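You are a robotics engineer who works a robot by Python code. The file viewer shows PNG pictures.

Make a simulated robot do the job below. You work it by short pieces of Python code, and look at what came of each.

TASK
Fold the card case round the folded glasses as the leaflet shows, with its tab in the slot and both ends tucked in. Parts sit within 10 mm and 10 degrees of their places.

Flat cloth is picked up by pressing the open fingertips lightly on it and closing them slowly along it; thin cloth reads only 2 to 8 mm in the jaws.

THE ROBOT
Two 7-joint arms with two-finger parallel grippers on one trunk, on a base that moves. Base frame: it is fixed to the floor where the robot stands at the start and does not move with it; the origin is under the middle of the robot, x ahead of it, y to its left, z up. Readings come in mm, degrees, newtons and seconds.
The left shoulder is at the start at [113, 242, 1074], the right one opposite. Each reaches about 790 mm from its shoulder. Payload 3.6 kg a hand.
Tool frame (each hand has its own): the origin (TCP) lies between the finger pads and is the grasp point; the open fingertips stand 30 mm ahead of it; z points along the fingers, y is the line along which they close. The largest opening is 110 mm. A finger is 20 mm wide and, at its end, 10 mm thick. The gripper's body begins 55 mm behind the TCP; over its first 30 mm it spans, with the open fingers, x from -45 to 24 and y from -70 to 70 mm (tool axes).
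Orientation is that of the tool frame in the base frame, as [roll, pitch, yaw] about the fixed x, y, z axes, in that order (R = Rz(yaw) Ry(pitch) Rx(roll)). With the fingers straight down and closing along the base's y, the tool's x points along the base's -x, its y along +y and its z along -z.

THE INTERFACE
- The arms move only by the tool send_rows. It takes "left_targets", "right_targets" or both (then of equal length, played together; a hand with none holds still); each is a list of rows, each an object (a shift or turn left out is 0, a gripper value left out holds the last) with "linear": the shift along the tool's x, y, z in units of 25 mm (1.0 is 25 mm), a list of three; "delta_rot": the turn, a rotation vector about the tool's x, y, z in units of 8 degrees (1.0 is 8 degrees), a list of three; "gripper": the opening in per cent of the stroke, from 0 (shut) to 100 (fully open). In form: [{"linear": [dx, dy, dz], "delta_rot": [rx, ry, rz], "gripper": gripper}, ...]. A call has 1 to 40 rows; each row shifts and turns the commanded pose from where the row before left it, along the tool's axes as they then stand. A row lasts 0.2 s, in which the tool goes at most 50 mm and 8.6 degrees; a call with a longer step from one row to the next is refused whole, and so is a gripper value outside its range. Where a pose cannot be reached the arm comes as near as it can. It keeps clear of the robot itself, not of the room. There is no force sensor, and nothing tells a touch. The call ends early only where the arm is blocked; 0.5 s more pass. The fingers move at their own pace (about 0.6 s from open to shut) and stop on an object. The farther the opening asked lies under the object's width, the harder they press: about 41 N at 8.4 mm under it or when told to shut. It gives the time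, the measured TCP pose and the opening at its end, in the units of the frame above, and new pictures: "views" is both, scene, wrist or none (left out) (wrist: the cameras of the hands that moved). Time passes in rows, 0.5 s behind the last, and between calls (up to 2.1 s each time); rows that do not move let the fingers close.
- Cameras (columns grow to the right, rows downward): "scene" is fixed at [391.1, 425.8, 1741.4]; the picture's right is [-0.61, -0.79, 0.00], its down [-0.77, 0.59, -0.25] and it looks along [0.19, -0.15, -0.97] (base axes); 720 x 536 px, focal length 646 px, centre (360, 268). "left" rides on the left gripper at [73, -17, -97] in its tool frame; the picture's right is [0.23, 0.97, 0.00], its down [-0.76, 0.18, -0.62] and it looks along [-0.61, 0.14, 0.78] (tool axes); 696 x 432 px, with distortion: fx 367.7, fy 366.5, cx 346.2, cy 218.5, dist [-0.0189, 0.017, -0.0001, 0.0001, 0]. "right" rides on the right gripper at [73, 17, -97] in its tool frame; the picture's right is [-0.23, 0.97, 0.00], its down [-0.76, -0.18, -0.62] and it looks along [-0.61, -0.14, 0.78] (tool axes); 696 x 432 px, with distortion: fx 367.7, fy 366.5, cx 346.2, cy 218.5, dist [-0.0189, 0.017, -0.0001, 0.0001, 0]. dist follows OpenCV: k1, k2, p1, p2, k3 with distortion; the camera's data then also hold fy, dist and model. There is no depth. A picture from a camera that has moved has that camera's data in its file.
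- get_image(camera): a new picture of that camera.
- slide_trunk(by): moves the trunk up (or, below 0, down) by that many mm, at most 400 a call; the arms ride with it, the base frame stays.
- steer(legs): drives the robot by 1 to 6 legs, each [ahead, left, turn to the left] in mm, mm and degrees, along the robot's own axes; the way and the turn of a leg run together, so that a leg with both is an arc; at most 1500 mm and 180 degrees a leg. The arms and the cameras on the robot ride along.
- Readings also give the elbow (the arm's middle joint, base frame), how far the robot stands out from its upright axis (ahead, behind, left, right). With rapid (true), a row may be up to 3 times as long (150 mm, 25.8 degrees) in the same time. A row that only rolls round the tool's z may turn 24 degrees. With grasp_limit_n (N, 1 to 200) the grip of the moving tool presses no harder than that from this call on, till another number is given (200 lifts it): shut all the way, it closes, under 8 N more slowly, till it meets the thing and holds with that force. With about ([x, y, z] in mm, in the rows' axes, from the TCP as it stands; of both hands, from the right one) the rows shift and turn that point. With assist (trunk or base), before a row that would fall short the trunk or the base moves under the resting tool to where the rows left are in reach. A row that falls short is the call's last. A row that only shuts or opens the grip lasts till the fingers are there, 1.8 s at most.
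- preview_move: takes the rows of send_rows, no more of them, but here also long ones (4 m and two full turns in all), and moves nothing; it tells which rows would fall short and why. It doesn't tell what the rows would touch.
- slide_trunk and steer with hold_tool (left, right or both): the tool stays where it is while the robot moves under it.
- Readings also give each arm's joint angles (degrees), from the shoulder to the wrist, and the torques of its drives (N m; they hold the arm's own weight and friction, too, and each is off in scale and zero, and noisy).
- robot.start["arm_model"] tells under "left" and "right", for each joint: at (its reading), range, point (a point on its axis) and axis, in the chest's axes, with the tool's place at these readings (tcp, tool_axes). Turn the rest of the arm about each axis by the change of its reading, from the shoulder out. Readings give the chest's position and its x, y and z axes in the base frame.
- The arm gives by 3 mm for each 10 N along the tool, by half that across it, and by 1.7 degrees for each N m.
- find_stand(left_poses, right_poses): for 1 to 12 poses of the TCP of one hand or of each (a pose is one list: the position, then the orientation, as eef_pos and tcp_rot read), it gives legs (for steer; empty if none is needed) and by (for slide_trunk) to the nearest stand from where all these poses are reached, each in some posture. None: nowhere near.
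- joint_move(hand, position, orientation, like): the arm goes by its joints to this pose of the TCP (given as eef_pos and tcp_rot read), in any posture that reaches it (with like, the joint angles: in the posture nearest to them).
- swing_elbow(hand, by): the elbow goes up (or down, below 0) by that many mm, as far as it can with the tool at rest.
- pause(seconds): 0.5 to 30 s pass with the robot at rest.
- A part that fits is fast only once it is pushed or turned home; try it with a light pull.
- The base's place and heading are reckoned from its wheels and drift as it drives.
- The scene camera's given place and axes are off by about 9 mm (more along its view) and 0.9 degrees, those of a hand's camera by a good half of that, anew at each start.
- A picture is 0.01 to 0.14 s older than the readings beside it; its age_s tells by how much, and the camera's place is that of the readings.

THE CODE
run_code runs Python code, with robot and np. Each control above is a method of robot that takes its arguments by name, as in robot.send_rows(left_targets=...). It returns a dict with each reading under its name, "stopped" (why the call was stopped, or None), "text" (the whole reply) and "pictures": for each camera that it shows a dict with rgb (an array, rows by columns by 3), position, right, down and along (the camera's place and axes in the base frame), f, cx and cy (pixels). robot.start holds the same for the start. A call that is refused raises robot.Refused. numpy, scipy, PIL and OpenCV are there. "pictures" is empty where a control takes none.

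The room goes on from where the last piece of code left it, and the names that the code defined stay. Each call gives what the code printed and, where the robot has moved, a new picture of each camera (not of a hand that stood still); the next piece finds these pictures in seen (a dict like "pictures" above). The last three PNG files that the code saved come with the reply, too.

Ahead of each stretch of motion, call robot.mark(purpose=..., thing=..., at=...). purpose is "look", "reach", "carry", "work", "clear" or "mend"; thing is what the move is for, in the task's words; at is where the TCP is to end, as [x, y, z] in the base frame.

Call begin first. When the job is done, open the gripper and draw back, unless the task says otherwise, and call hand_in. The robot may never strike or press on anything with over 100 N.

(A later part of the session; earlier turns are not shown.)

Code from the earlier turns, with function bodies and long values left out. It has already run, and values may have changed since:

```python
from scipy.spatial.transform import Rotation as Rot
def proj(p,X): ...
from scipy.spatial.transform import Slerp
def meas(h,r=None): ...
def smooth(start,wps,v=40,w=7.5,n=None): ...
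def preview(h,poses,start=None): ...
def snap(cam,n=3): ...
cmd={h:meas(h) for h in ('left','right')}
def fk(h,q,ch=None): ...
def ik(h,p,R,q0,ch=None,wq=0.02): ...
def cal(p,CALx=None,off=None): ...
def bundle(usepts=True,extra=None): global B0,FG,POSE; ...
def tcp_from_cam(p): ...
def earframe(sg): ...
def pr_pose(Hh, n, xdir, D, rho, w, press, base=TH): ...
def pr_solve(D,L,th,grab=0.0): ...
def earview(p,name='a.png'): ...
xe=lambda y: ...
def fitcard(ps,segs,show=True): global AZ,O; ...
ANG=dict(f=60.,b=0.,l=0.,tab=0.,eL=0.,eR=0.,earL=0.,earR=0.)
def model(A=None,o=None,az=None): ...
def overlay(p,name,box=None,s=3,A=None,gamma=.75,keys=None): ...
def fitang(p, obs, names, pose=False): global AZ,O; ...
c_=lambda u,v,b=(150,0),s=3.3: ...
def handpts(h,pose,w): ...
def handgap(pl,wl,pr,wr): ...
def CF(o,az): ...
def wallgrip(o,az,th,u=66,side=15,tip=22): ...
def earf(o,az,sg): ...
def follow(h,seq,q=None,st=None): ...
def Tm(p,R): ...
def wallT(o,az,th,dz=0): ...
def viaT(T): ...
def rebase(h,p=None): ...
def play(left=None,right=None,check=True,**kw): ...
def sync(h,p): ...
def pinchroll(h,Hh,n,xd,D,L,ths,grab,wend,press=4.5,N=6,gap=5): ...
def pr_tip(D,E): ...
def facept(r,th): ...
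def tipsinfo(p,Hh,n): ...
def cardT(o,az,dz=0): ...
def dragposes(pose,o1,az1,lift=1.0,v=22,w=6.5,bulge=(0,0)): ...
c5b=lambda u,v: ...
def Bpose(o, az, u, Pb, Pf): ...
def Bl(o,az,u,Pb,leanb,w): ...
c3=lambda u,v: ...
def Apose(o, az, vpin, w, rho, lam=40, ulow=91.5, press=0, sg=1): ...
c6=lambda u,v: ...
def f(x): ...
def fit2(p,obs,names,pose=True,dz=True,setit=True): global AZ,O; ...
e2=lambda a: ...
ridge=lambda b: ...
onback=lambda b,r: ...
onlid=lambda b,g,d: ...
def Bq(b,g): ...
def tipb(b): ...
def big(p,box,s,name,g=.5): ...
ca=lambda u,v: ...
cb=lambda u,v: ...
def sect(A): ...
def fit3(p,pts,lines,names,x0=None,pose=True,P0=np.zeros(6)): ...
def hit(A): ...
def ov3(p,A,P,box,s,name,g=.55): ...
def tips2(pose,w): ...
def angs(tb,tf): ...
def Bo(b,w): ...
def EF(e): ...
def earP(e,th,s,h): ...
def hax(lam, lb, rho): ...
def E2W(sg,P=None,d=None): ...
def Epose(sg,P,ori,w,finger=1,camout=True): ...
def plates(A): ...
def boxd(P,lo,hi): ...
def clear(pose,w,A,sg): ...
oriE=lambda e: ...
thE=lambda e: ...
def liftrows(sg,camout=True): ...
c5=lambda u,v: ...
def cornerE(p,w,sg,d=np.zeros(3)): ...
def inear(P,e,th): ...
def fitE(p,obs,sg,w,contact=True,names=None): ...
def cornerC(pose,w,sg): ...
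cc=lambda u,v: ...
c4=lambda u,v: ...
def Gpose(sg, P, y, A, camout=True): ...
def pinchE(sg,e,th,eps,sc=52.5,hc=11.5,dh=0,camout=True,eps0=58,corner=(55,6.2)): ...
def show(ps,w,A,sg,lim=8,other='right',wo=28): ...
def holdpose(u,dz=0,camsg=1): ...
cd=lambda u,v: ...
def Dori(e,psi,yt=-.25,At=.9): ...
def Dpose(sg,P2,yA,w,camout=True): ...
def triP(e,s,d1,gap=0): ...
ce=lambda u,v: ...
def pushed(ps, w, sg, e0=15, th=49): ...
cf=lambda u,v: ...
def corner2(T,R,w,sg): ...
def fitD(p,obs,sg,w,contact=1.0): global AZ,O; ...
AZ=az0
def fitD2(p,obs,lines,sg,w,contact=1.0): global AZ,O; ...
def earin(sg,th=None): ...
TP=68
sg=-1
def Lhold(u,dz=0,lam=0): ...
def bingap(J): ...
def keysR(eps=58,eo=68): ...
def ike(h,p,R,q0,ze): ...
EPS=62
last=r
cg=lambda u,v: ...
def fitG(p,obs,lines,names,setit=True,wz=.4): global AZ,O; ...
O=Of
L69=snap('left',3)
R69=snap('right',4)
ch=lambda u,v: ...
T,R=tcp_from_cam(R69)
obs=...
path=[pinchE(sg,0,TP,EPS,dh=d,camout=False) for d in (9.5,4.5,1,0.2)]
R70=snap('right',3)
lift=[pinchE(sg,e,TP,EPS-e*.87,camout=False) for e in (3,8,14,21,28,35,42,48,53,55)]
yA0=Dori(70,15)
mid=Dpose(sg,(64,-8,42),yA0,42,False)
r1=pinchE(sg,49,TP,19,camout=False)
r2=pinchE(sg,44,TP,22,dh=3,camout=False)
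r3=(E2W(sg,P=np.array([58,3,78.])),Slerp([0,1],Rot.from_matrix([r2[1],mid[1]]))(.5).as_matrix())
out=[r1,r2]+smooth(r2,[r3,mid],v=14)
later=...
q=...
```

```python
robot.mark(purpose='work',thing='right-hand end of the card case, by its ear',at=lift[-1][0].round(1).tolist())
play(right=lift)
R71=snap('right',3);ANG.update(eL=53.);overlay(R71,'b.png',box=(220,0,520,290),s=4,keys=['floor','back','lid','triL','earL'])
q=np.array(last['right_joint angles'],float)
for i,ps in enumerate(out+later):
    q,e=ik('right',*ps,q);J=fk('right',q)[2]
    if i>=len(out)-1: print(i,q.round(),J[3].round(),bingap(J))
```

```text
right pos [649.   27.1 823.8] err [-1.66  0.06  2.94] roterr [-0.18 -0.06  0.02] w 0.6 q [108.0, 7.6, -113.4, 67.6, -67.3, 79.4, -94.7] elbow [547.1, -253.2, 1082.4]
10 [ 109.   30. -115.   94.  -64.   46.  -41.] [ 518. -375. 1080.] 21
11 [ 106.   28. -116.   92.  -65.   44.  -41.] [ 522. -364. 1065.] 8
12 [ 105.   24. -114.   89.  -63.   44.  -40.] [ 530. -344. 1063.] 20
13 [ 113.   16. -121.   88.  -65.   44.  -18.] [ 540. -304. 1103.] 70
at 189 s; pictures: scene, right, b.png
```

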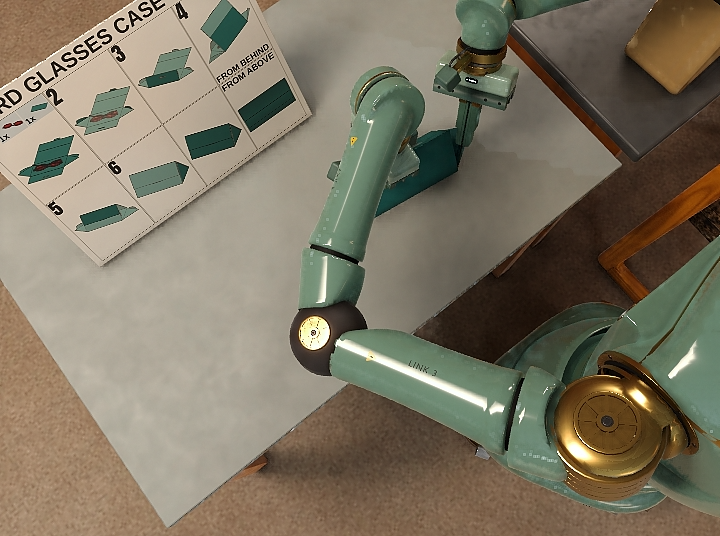

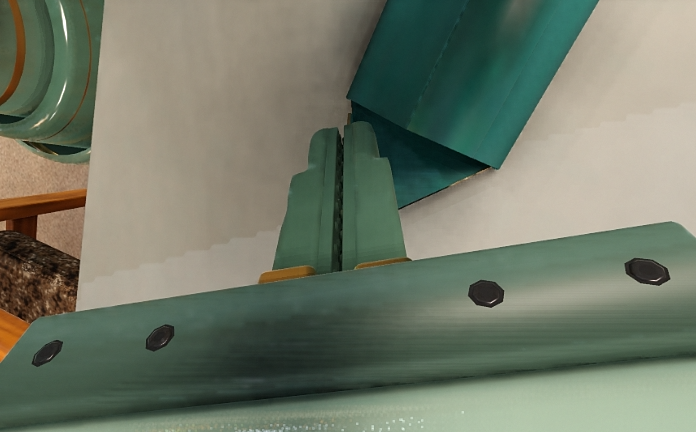

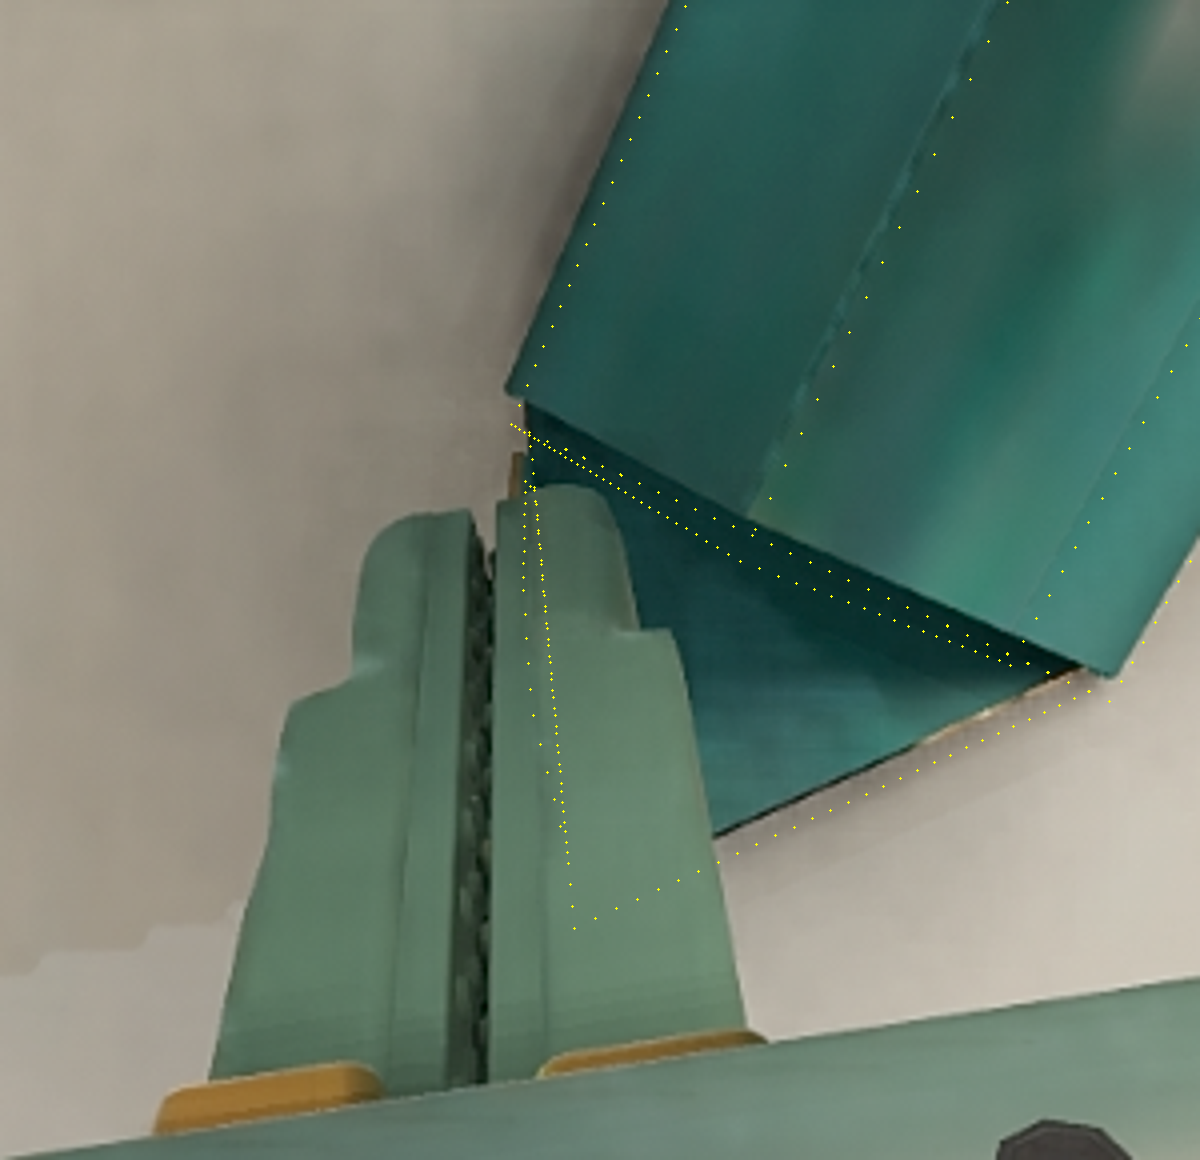

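```python
O=O+[-.5,3,0]
yA0=Dori(74,15);mid=Dpose(sg,(64,-8,41),yA0,42,False)
r3=(E2W(sg,P=np.array([58,3,76.])),Slerp([0,1],Rot.from_matrix([r2[1],mid[1]]))(.5).as_matrix())
out=[r1,r2]+smooth(r2,[r3,mid],v=14)
robot.mark(purpose='reach',thing='underside of the right-hand end of the card case',at=mid[0].round(1).tolist())
play(right=out,gr=[None,12,None,None,None,26,42],grasp_limit_n=200)
R72=snap('right',4);ANG.update(eL=22.,earL=63.5);overlay(R72,'b.png',box=(200,0,500,290),s=4,keys=['floor','back','lid','triL','earL'])
print(tcp_from_cam(R72)[0],meas('right')[0],cmd['right'][0])
q=np.array(last['right_joint angles'],float);print(bingap(fk('right',q)[2]))
for ps in [Dpose(sg,(57,-6,17),yA0,42,False)]+later[1:]:
    q,e=ik('right',*ps,q);J=fk('right',q)[2];print(J[3].round(),bingap(J))
```

```text
right pos [638.7 -30.9 816.6] err [-2.26 -0.61 -1.04] roterr [-0.03 -0.1  -0.02] w 41.6 q [111.4, 27.4, -117.4, 94.5, -66.6, 47.4, -36.1] elbow [525.0, -361.9, 1096.9]
[639.45 -30.86 817.74] [638.7 -30.9 816.6] [640.96 -30.29 817.64]
36
[ 526. -351. 1076.] 23
[ 529. -344. 1061.] 19
[ 539. -305. 1101.] 68
at 192 s; pictures: scene, right, b.png
```

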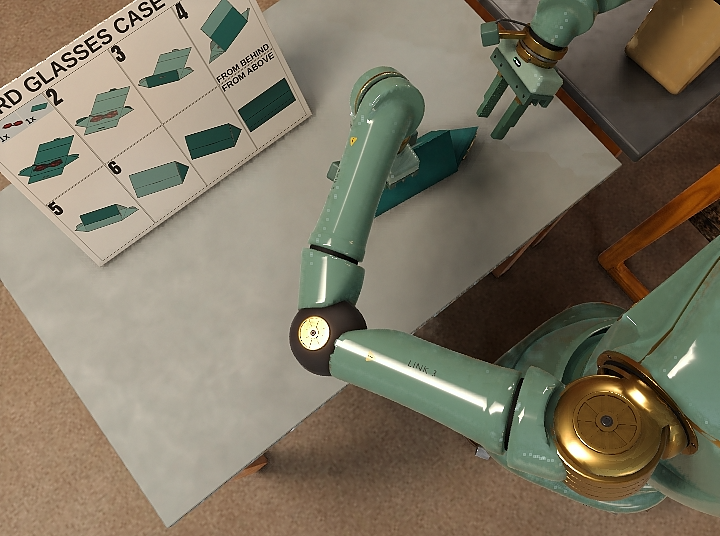

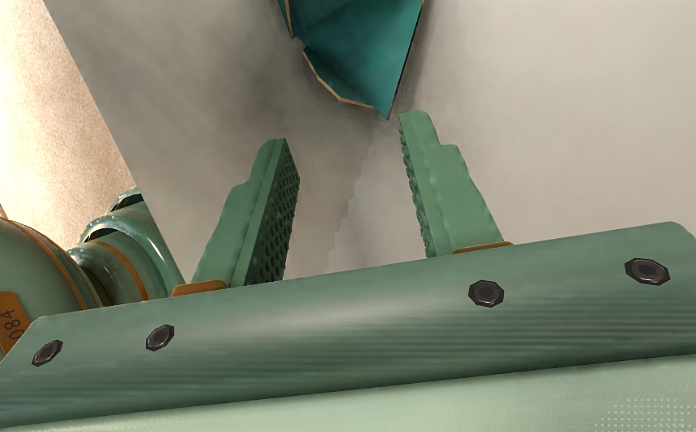

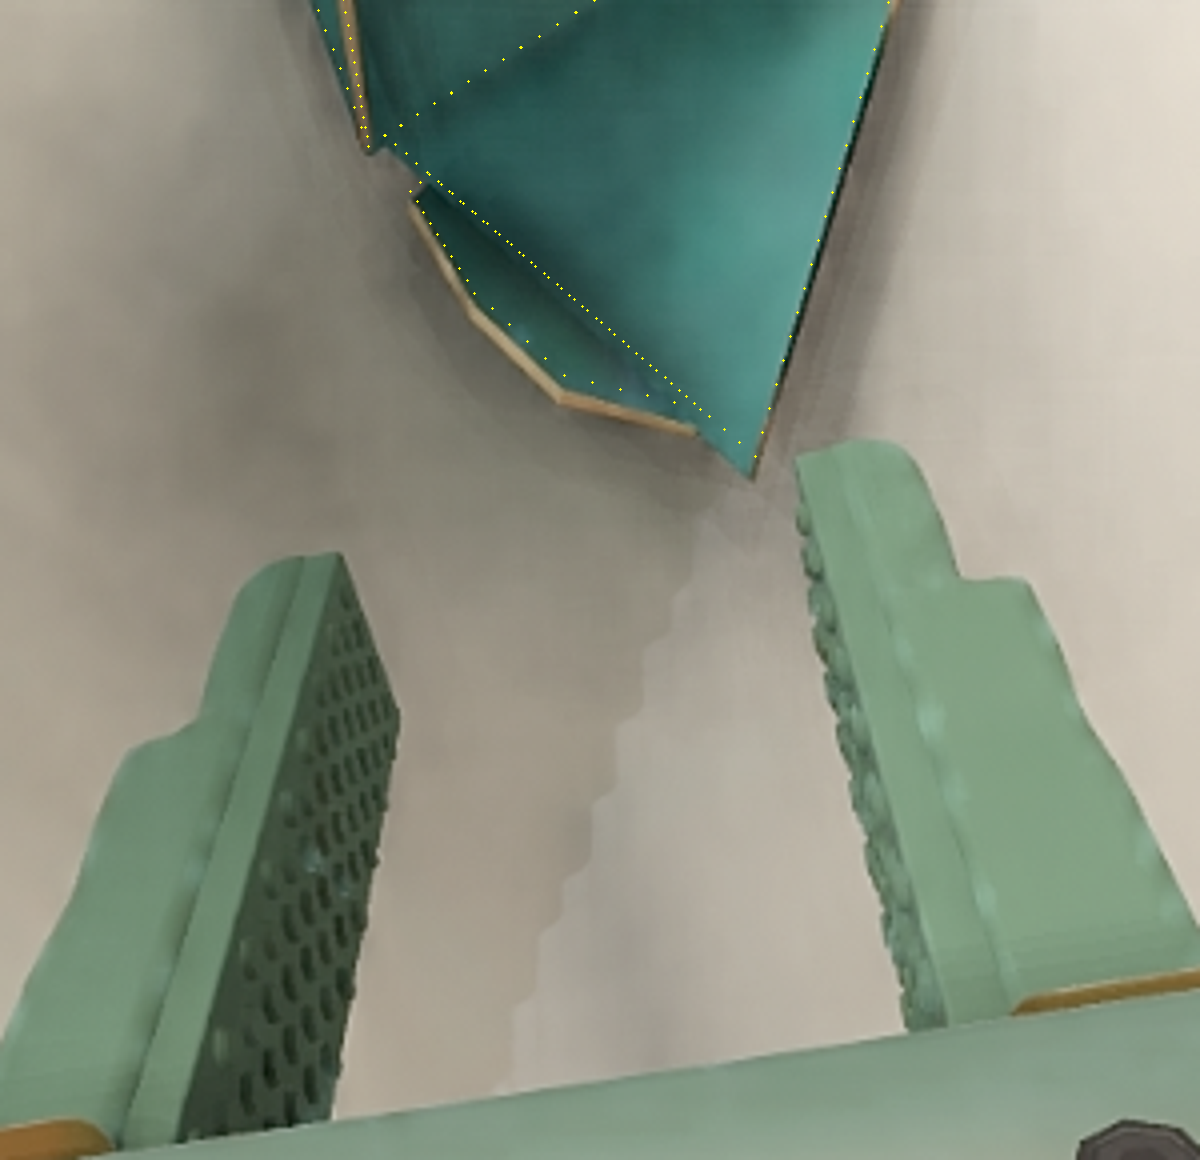

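```python
ci=lambda u,v:c_(u,v,(200,0),4)
obs=[('floor',3,ci(369,153)),('triL',2,ci(388,147)),('triL',1,ci(752,478)),('earL',3,ci(562,399)),('earL',4,ci(696,431)),('earL',2,ci(472,313)),('earL',1,ci(413,205))]
lines=[('triL',0,1,ci(896,5)),('back',0,3,ci(347,2)),('floor',2,3,ci(310,2))]
x=fitG(R72,obs,lines,['eL','earL'],setit=False,wz=.5)
SC72=snap('scene',8)
for e_,nm in((14,'a.png'),(24,'c.png')): overlay(SC72,nm,box=(430,110,500,185),s=14,A={'eL':e_},keys=['back','triL','earL'],gamma=.6)
```

```text
{'eL': 21.7, 'earL': 62.4} d [ 0.7 -1.8 -0.1 -0.9] res [ 0.1  0.7 -0.4 -0.3 -0.2  0.1 -0.1 -0.2  0.4 -0.3  0.4  0.1 -0.5  0.1  0.1  0.8  1.3  0.  -0.1 -0.1 -0. ] [667.52 134.94 750.  ] 174.05
at 192 s; pictures: a.png, c.png
```

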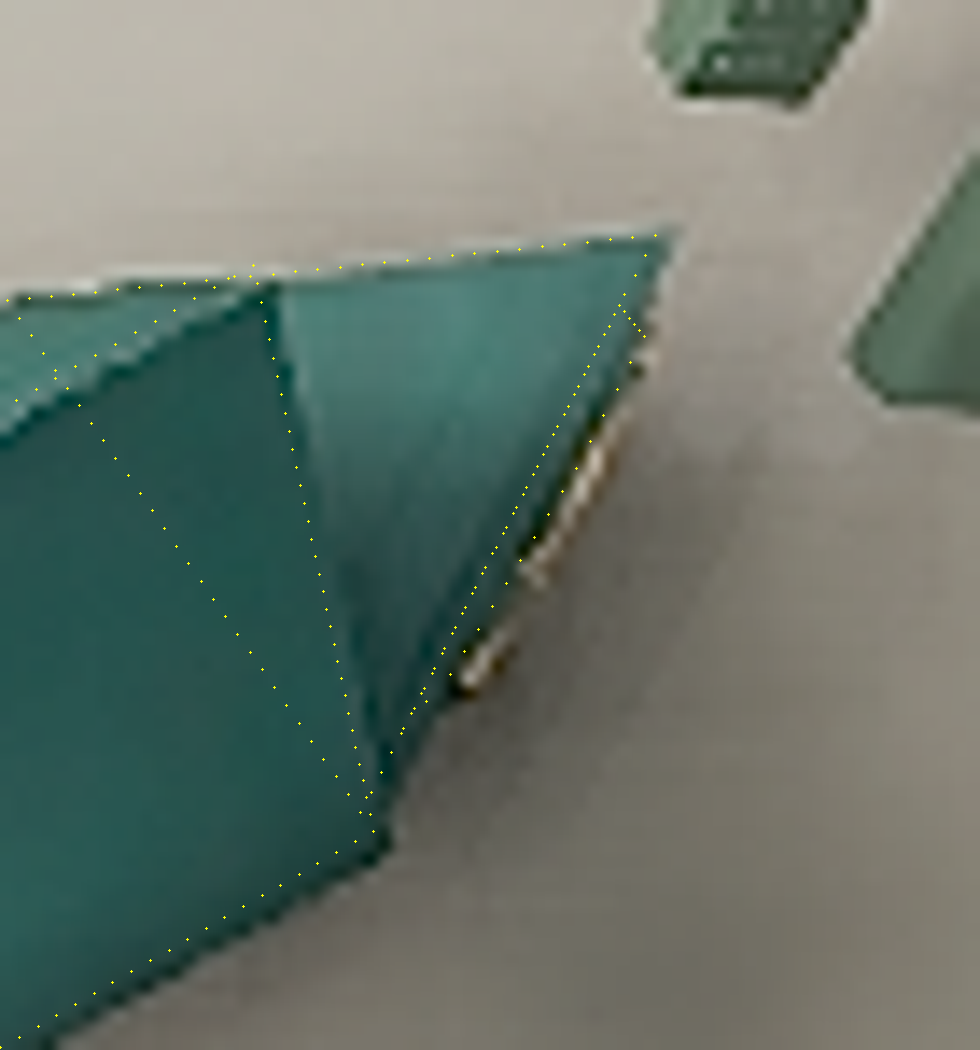

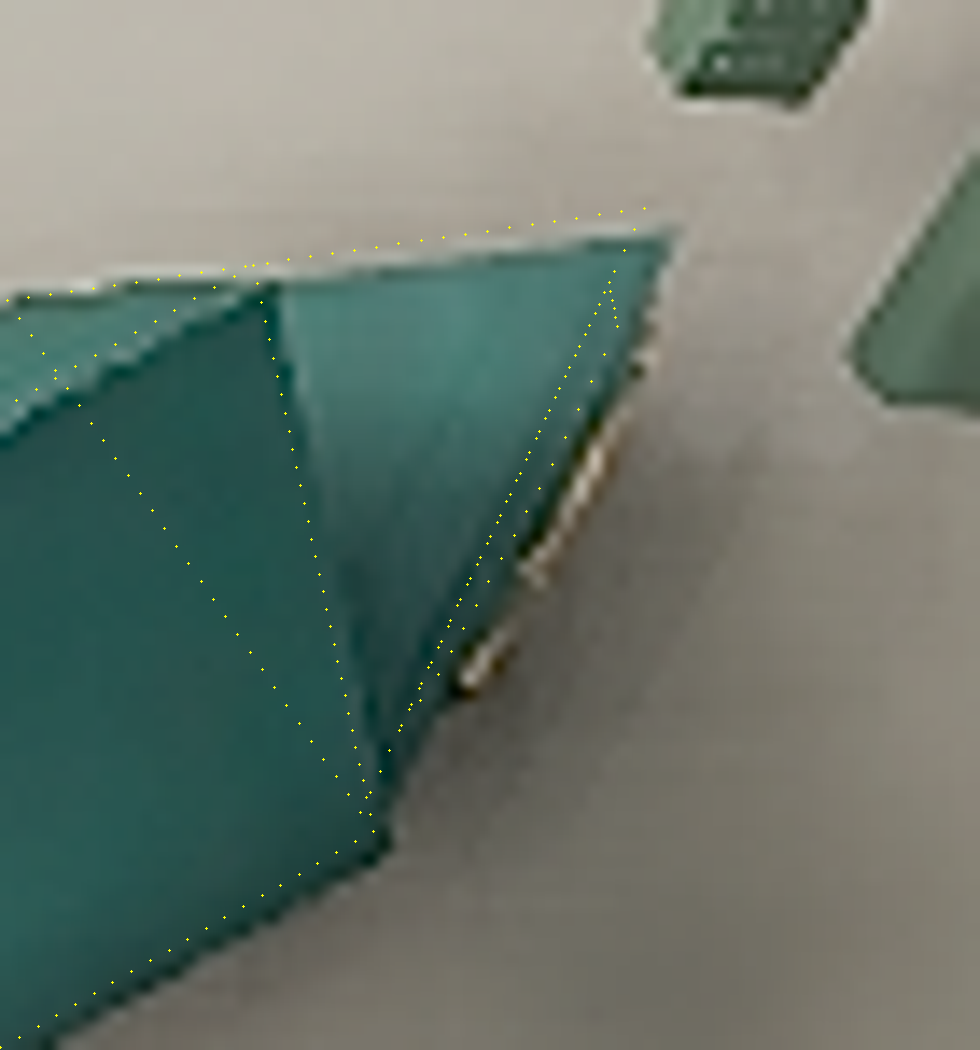

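```python
x=fitG(R72,obs,lines,['eL','earL'],wz=.5)
cmd['right']=(tcp_from_cam(R72)[0],cmd['right'][1])
wp=[Dpose(sg,P2,Dori(eo,15),42,False) for P2,eo in(((65,-7,27),74),((59,-6,16.5),74),((51,-6,17.5),73),((46,-6,23.5),72),((39,-5.5,29.5),71),((31,-4.5,32.5),69))]+[Dpose(sg,triP(55,54,17),Dori(68,16),42,False)]
path=smooth(cmd['right'],wp,v=8);n=len(path)
ws=[42]*(n-3)+[38,34,30.4]
path=[(p-(42-w)/2*E2W(sg,d=Dori(68,16)[0]),R) for (p,R),w in zip(path,ws)]
seq=[(57,17,27.1),(59,19,23.8),(60.5,23,20.5),(62,28,17.2)]
path+=[Dpose(sg,triP(e,53.5,17.5),Dori(68,psi),w,False) for e,psi,w in seq];ws+=[s[2] for s in seq]
print(min(clear(ps,42,{'eL':21.7},sg)['tipz'] for ps in path[:6]),[clear(ps,42,{'eL':21.7},sg)['f2tri'] for ps in path[:5]])
robot.mark(purpose='work',thing='right-hand end of the card case and its ear',at=path[-1][0].round(1).tolist())
play(right=path+[path[-1]],gr=[None]*(n-2)+ws[n-3:])
R73=snap('right',6);ANG.update(eL=62.,earL=105.);overlay(R73,'b.png',box=(250,0,460,200),s=6,keys=['floor','back','lid','triL','earL'],gamma=.6)
print(tcp_from_cam(R73)[0],meas('right')[0],cmd['right'][0])
```

```text
{'eL': 21.7, 'earL': 62.4} d [ 0.7 -1.8 -0.1 -0.9] res [ 0.1  0.7 -0.4 -0.3 -0.2  0.1 -0.1 -0.2  0.4 -0.3  0.4  0.1 -0.5  0.1  0.1  0.8  1.3  0.  -0.1 -0.1 -0. ] [668.24 133.16 750.  ] 173.15
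4.1 [14.3, 10.8, 7.7, 7.3, 4.4]
right pos [650.4  11.  808.1] err [ 0.93 -1.76  1.32] roterr [-0.53 -0.27 -0.05] w 17.3 q [111.9, 19.5, -120.3, 90.3, -64.6, 39.6, -18.7] elbow [536.6, -319.9, 1095.7]
[652.29  12.02 808.96] [650.4  11.  808.1] [649.47  12.76 806.78]
at 195 s; pictures: scene, right, b.png
```

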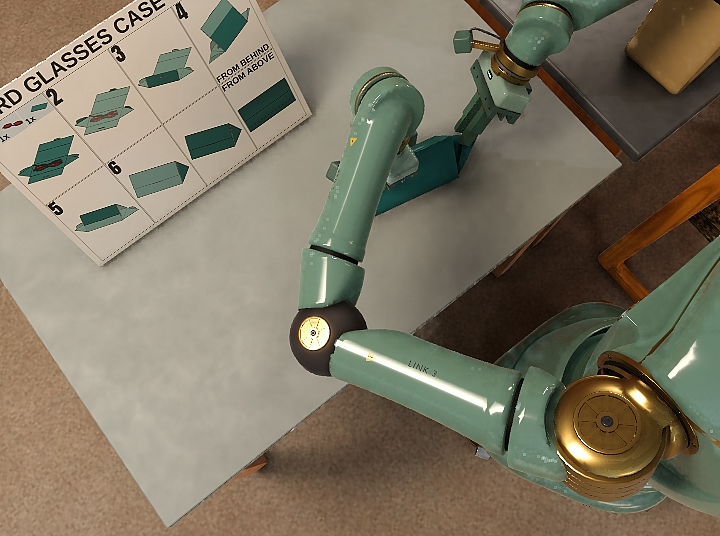

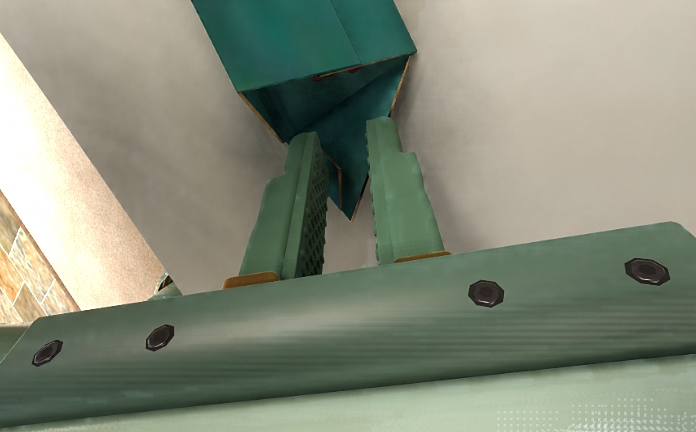

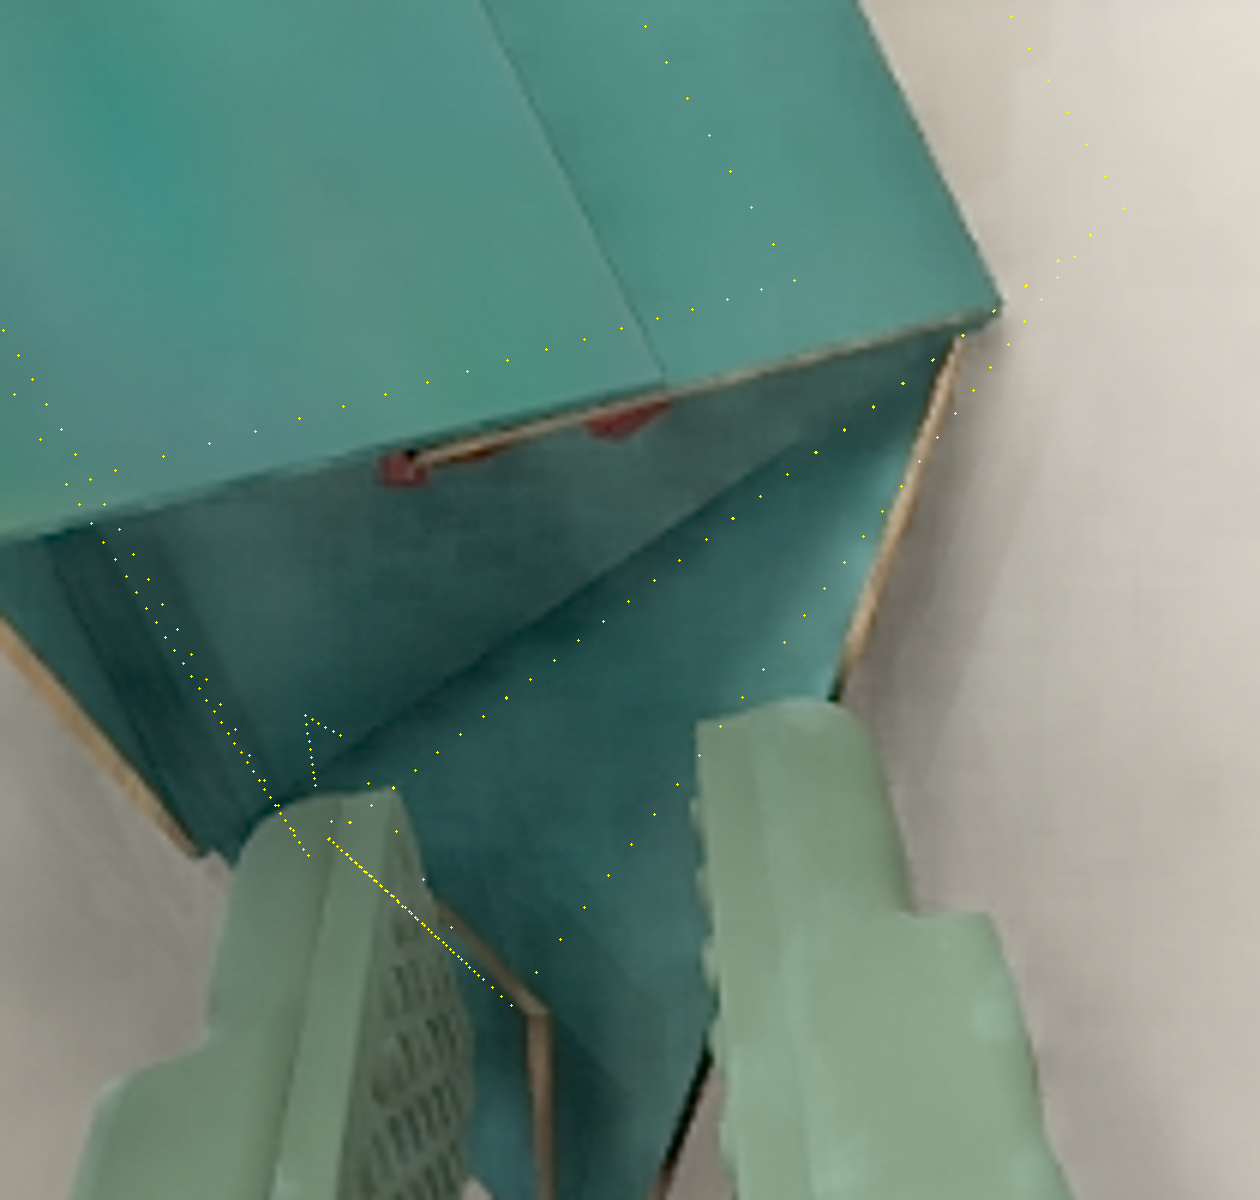

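```python
cj=lambda u,v:c_(u,v,(250,0),6)
ANG.update(eL=21.,earL=105.)
obs=[('floor',3,cj(200,853)),('floor',0,cj(1000,310)),('triL',0,cj(960,338)),('back',3,(239,93)),('lid',3,cj(665,383)),('triL',1,(350.5,220)),('earL',3,cj(537,1015)),('earL',4,(341,208))]
lines=[('floor',0,1,cj(860,2)),('back',2,3,(191,1))]
x=fitG(R73,obs,lines,['eL','earL'],wz=.5)
overlay(R73,'b.png',box=(180,0,460,290),s=4,keys=['floor','back','lid','triL','earL'],gamma=.6)
T,R=tcp_from_cam(R73);print(corner2(T,R,17.2,sg),corner2(T,R,-17.2,sg));print(clear((T,R),17.2,{},sg))
L73=snap('left',4);overlay(L73,'a.png',box=(170,0,520,300),s=3,keys=['floor','back','lid','front','triR'])
```

```text
{'eL': 38.2, 'earL': 141.8} d [-2.5  3.  -0.5 -5.1] res [-0.3 -0.1  0.5  1.3  1.6  0.3 -2.3  0.7 -0.6  0.2  1.4 -0.1 -0.2 -1.4  0.4 -0.9  0.8  0.8 -0.1  0.1 -0.3 -0.2] [665.75 136.15 750.  ] 168.05
[ 20.1  -19.2   35.42] [15.49 -3.81 41.59]
{'f1ear': 0.2, 'f1tri': 5.9, 'f1bac': 14.8, 'f1lid': 20.2, 'f1fro': 19.6, 'f2ear': 11.8, 'f2tri': -1.1, 'f2bac': 39.3, 'f2lid': 19.8, 'f2fro': 19.6, 'tipz': np.float64(23.2), 'camz': 59, 'body': 67}
at 195 s; pictures: b.png, a.png
```

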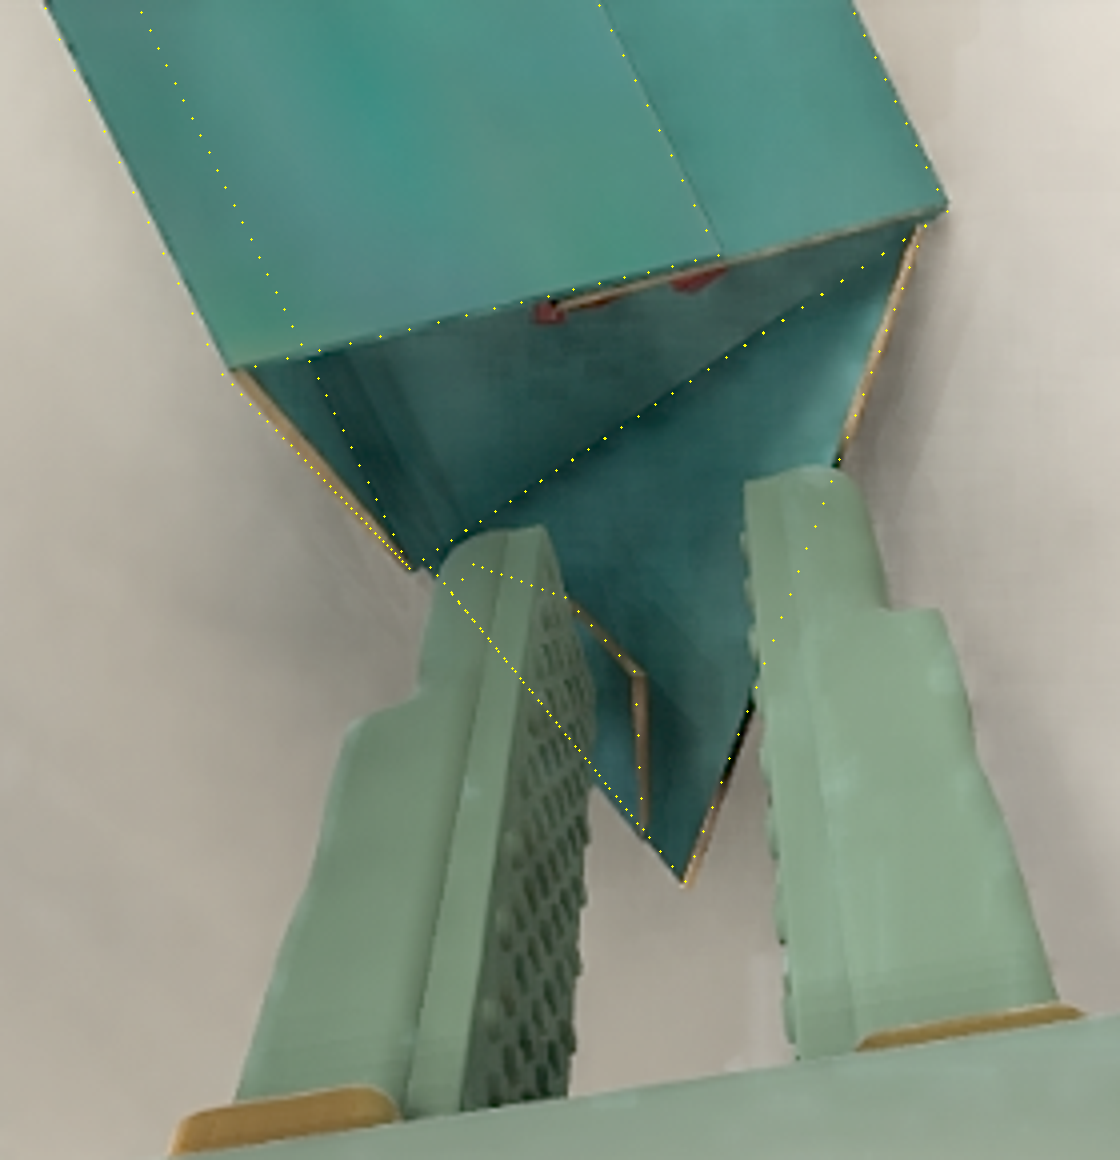

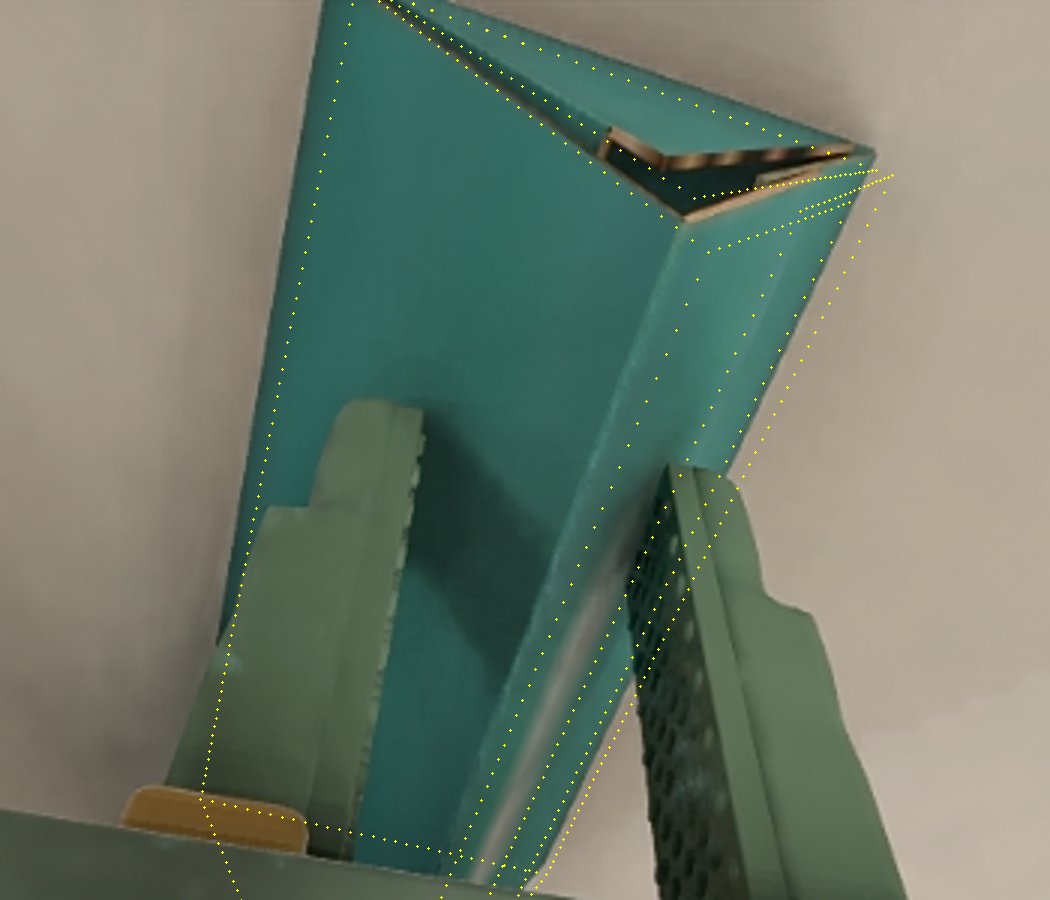

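```python
cmd['right']=(tcp_from_cam(R73)[0],cmd['right'][1]);p,R=cmd['right']
A0=AZ;Oo=O.copy();AZ=171.;O=O+[1.5,-1,0]
yA0=Dori(69,16);mid=Dpose(sg,(65,2,43),yA0,42,False)
w1=(p-10*R[:,2]+[0,0,4],R);w2=((p+mid[0])/2+[0,0,17],Slerp([0,1],Rot.from_matrix([R,mid[1]]))(.6).as_matrix())
path=[cmd['right']]+smooth(cmd['right'],[w1,w2,mid],v=14)
print([min(clear(ps,42,{'eL':21.7,'earL':71},sg).values()) for ps in path[1:]])
robot.mark(purpose='mend',thing='underside of the right-hand end of the card case',at=mid[0].round(1).tolist())
play(right=path,gr=42)
R74=snap('right',4);ANG.update(eL=21.7,earL=71.);overlay(R74,'b.png',box=(200,0,500,290),s=4,keys=['floor','back','lid','triL','earL'])
print(tcp_from_cam(R74)[0],meas('right')[0],cmd['right'][0],bingap(fk('right',np.array(last['right_joint angles']))[2]))
```

```text
[9.4, 16.7, 20.1, 18.7, 17.3, 16.7, 15.8]
right pos [617.5 -29.1 817.3] err [-3.94  0.49 -0.74] roterr [-0.2  -0.02  0.26] w 42.1 q [111.4, 30.9, -119.0, 101.9, -66.6, 37.6, -28.4] elbow [514.1, -377.5, 1091.3]
[620.03 -28.5  817.09] [617.5 -29.1 817.3] [621.44 -29.59 818.04] 25
at 198 s; pictures: scene, right, b.png
```

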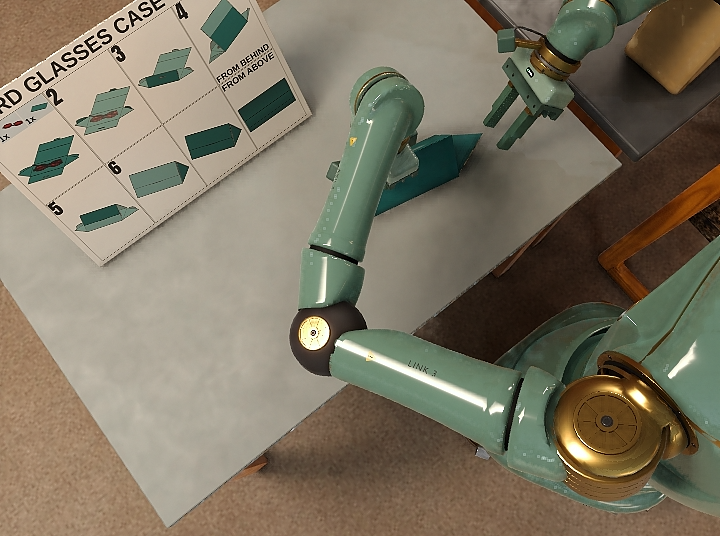

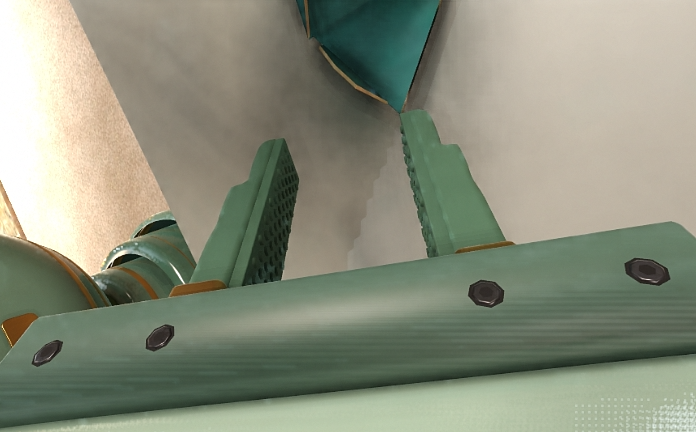

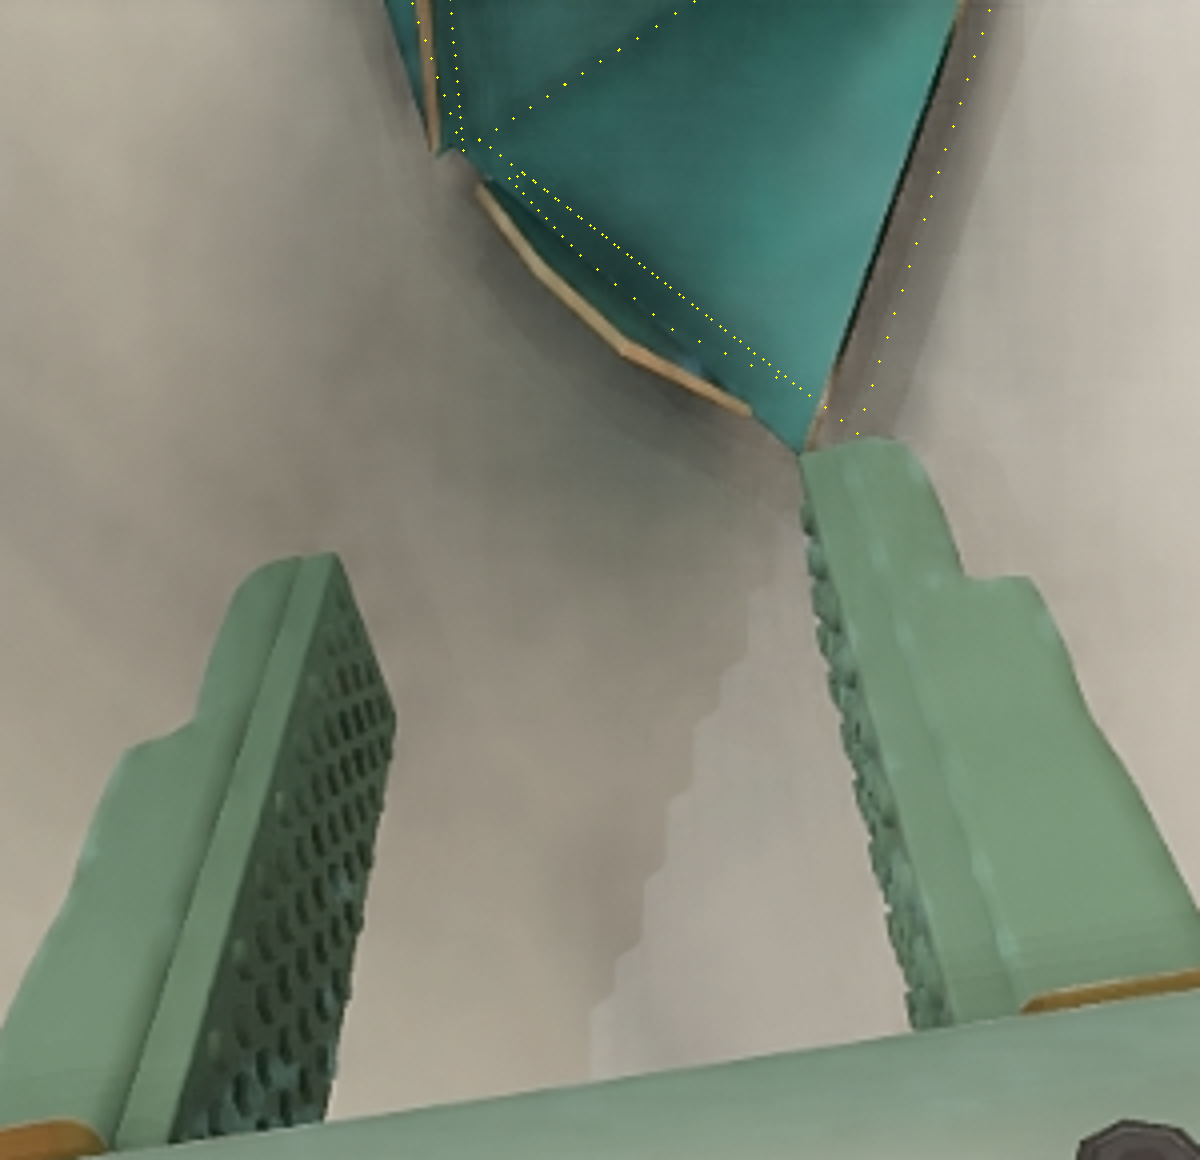

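```python
obs=[('floor',3,ci(437,154)),('triL',2,ci(456,148)),('triL',1,ci(802,455)),('earL',3,ci(626,349)),('earL',4,ci(751,413)),('earL',2,ci(540,270)),('earL',1,ci(481,190))]
lines=[('triL',0,1,ci(962,4)),('back',0,3,ci(425,2)),('floor',2,3,ci(384,2))]
x=fitG(R74,obs,lines,['eL','earL'],wz=.5)
T74=tcp_from_cam(R74)[0];cmd['right']=(T74+[-.8,0,0],cmd['right'][1])
yA0=Dori(71,16);print(np.round(yA0,2),corner2(T74,cmd['right'][1],42,sg))
q=np.array(last['right_joint angles'],float)
for P2,eo in (((68,3.5,27),71),((61,3.5,16.5),71),((54,3.5,17.5),71),((49,3,24),71),((42,2,30),70),((33,0,33),69),(triP(55,54,17),68)):
    ps=Dpose(sg,P2,Dori(eo,16),42,False);q,e=ik('right',*ps,q);J=fk('right',q)[2];c=clear(ps,42,{},sg);print(np.round(P2),J[3].round(),bingap(J),c['tipz'],c['f2tri'],c['f2ear'],c['f1ear'])
```

```text
{'eL': 21.9, 'earL': 71.5} d [-1.2  0.3 -0.8 -2. ] res [ 0.2  0.9 -0.3 -0.1  0.3  0.5 -0.1 -0.1  0.  -0.6  0.2  0.1 -0.5 -0.3  0.1  1.1  1.4 -0.   0.  -0.4 -0.1] [666.09 135.41 750.  ] 169.02
[[-0.17  0.93  0.33]
 [ 0.58 -0.17  0.8 ]] [64.21 -2.71 42.05]
[68.  4. 27.] [ 517. -373. 1094.] 24 13.7 7.4 15.1 34.5
[61.  4. 16.] [ 520. -366. 1087.] 20 3.2 5.2 9.1 30.1
[54.  4. 18.] [ 523. -360. 1087.] 24 4.2 -0.9 3.1 26.4
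[49  3 24] [ 524. -357. 1091.] 30 10.7 -5.5 -0.4 25.1
[42  2 30] [ 525. -355. 1090.] 33 16.4 -4.6 -1.0 25.4
[33  0 33] [ 526. -351. 1087.] 34 19.1 -1.0 0.7 25.0
[22. -4. 31.] [ 529. -344. 1080.] 32 17.3 0.7 8.8 20.6
at 198 s; pictures: none, as the robot has not moved
```

```python
wp=[Dpose(sg,P2,Dori(71,16),42,False) for P2 in((68,4.5,27),(62,4.5,15.8),(54.5,4.5,16.5),(49,4.2,22.5),(44,3.6,27.5))]
path=smooth(cmd['right'],wp,v=7)
robot.mark(purpose='work',thing='right-hand end of the card case',at=path[-1][0].round(1).tolist())
play(right=path)
R75=snap('right',4);ANG.update(eL=39.);overlay(R75,'b.png',box=(230,0,470,220),s=5,keys=['floor','back','lid','triL','earL'],gamma=.6)
print(tcp_from_cam(R75)[0],meas('right')[0],cmd['right'][0])
```

```text
right pos [617.1  -6.3 801.7] err [-0.11 -0.45 -1.6 ] roterr [-0.42 -0.08  0.18] w 42.1 q [111.7, 25.5, -121.3, 100.4, -69.2, 34.0, -19.8] elbow [527.0, -351.8, 1094.7]
[616.93  -7.14 803.21] [617.1  -6.3 801.7] [617.21  -5.85 803.3 ]
at 200 s; pictures: scene, right, b.png
```

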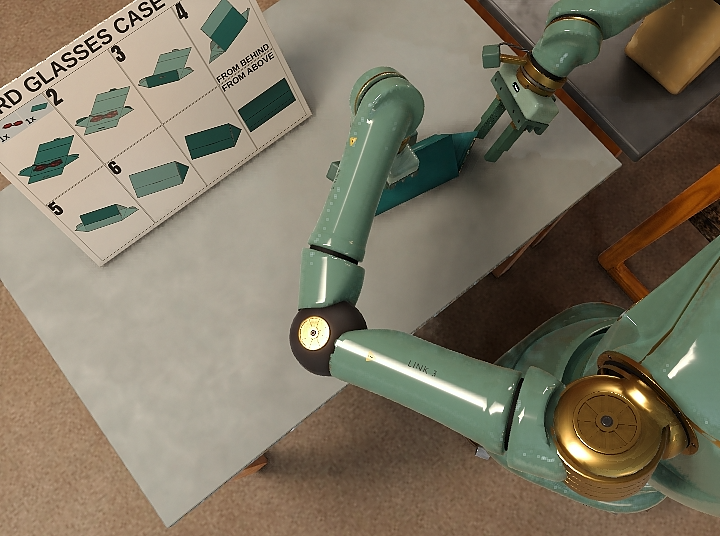

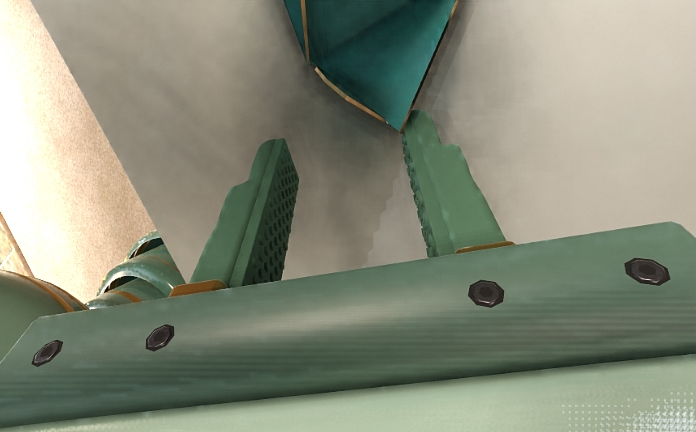

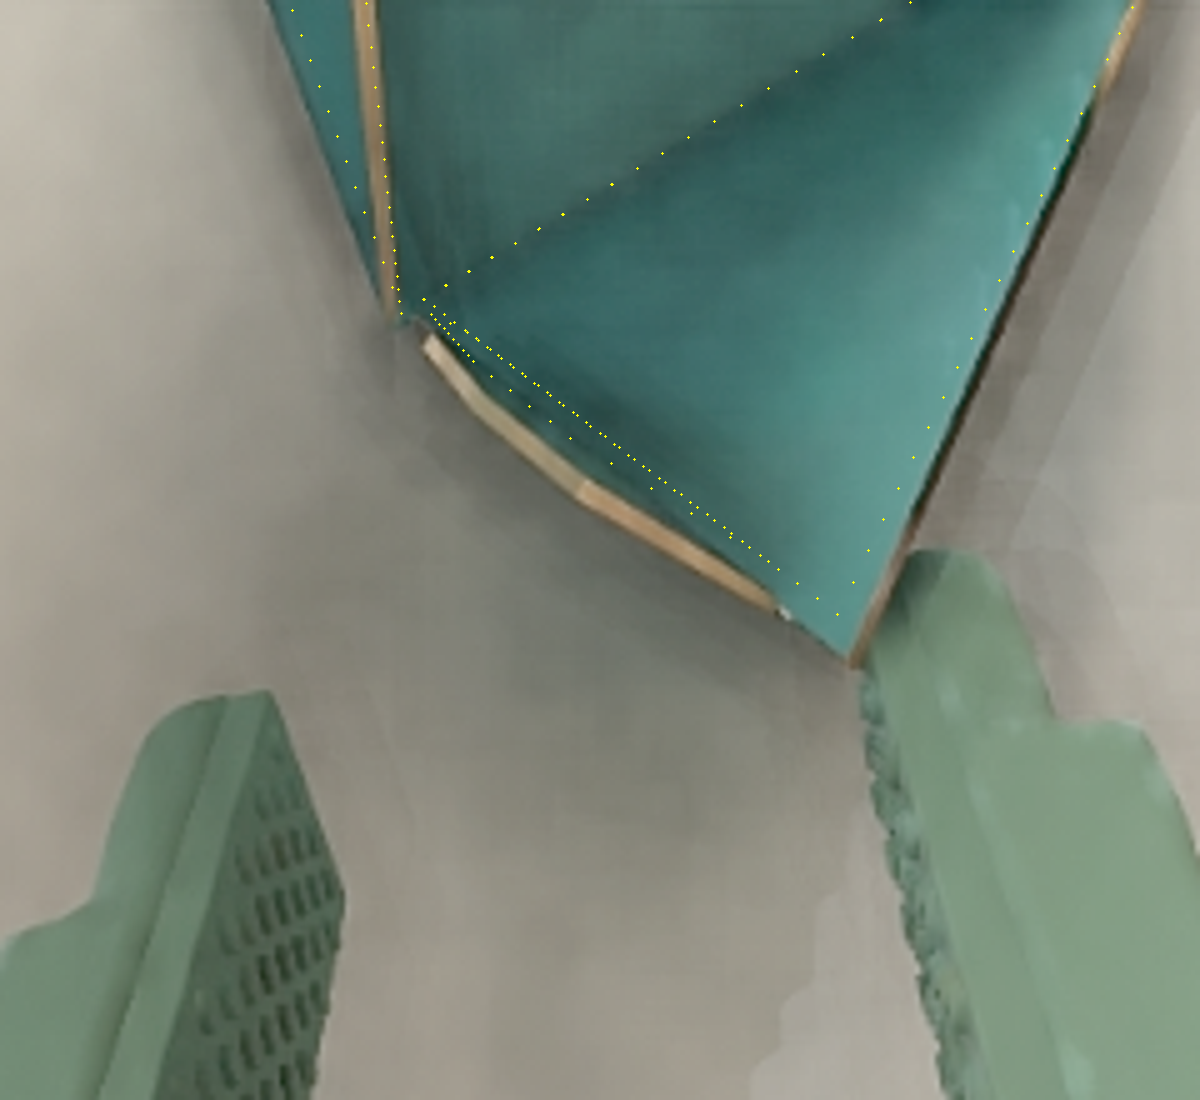

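```python
ck=lambda u,v:c_(u,v,(230,0),5)
obs=[('floor',3,ck(393,322)),('triL',1,ck(854,664)),('earL',3,ck(582,491)),('earL',4,ck(780,611)),('earL',2,ck(476,405)),('earL',1,ck(427,343))]
lines=[('triL',0,1,ck(1136,3)),('back',0,3,ck(365,2)),('floor',2,3,ck(268,2))]
x=fitG(R75,obs,lines,['eL','earL'],wz=.5)
cmd['right']=(tcp_from_cam(R75)[0]-[0,0,x[4]],cmd['right'][1]);print(corner2(*cmd['right'],42,sg))
wp=[Dpose(sg,P2,Dori(eo,ps_),42,False) for P2,eo,ps_ in(((39,4.5,32),71,16),((31,4,35.5),70,17),((24.5,1.5,35.5),69,18),(triP(60,54,16),68,19))]
path=smooth(cmd['right'],wp,v=6);n=len(path);ws=[42]*(n-4)+[38.6,35.2,31.8,28.4]
path=[(p-(42-w)/2*E2W(sg,d=Dori(68,19)[0]),R) for (p,R),w in zip(path,ws)]
print(n,clear(path[-1],28.4,{'eL':60},sg))
robot.mark(purpose='work',thing='right-hand end of the card case',at=path[-1][0].round(1).tolist())
play(right=path+[path[-1]],gr=[None]*(n-3)+ws[-4:])
R76=snap('right',4);ANG.update(eL=60.);overlay(R76,'b.png',box=(230,0,470,220),s=5,keys=['floor','back','lid','triL','earL'],gamma=.6)
print(tcp_from_cam(R76)[0],meas('right')[0],cmd['right'][0])
```

```text
{'eL': 36.0, 'earL': 71.1} d [-1.4 -0.6  0.5  0.2] res [ 0.2  1.  -0.6 -0.2  0.3  0.6 -0.1 -1.2  0.9  0.4  0.4 -0.6  0.7  2.4  1.4 -0.  -0.   0.3  0. ] [664.71 134.77 750.  ] 169.19
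[44.42  2.78 26.87]
7 {'f1ear': 5.2, 'f1tri': 11.0, 'f1bac': 14.8, 'f1lid': 35.9, 'f1fro': 41.4, 'f2ear': 10.3, 'f2tri': 0.0, 'f2bac': 28.5, 'f2lid': 24.5, 'f2fro': 23.7, 'tipz': np.float64(20.0), 'camz': 52, 'body': 60}
right pos [632.6  14.1 807. ] err [-0.05  0.56  0.08] roterr [-0.23  0.04 -0.09] w 28.4 q [109.9, 22.8, -118.7, 95.7, -67.6, 34.4, -19.2] elbow [532.6, -337.7, 1086.0]
[635.64  14.56 807.78] [632.6  14.1 807. ] [632.65  13.54 806.92]
at 202 s; pictures: scene, right, b.png
```

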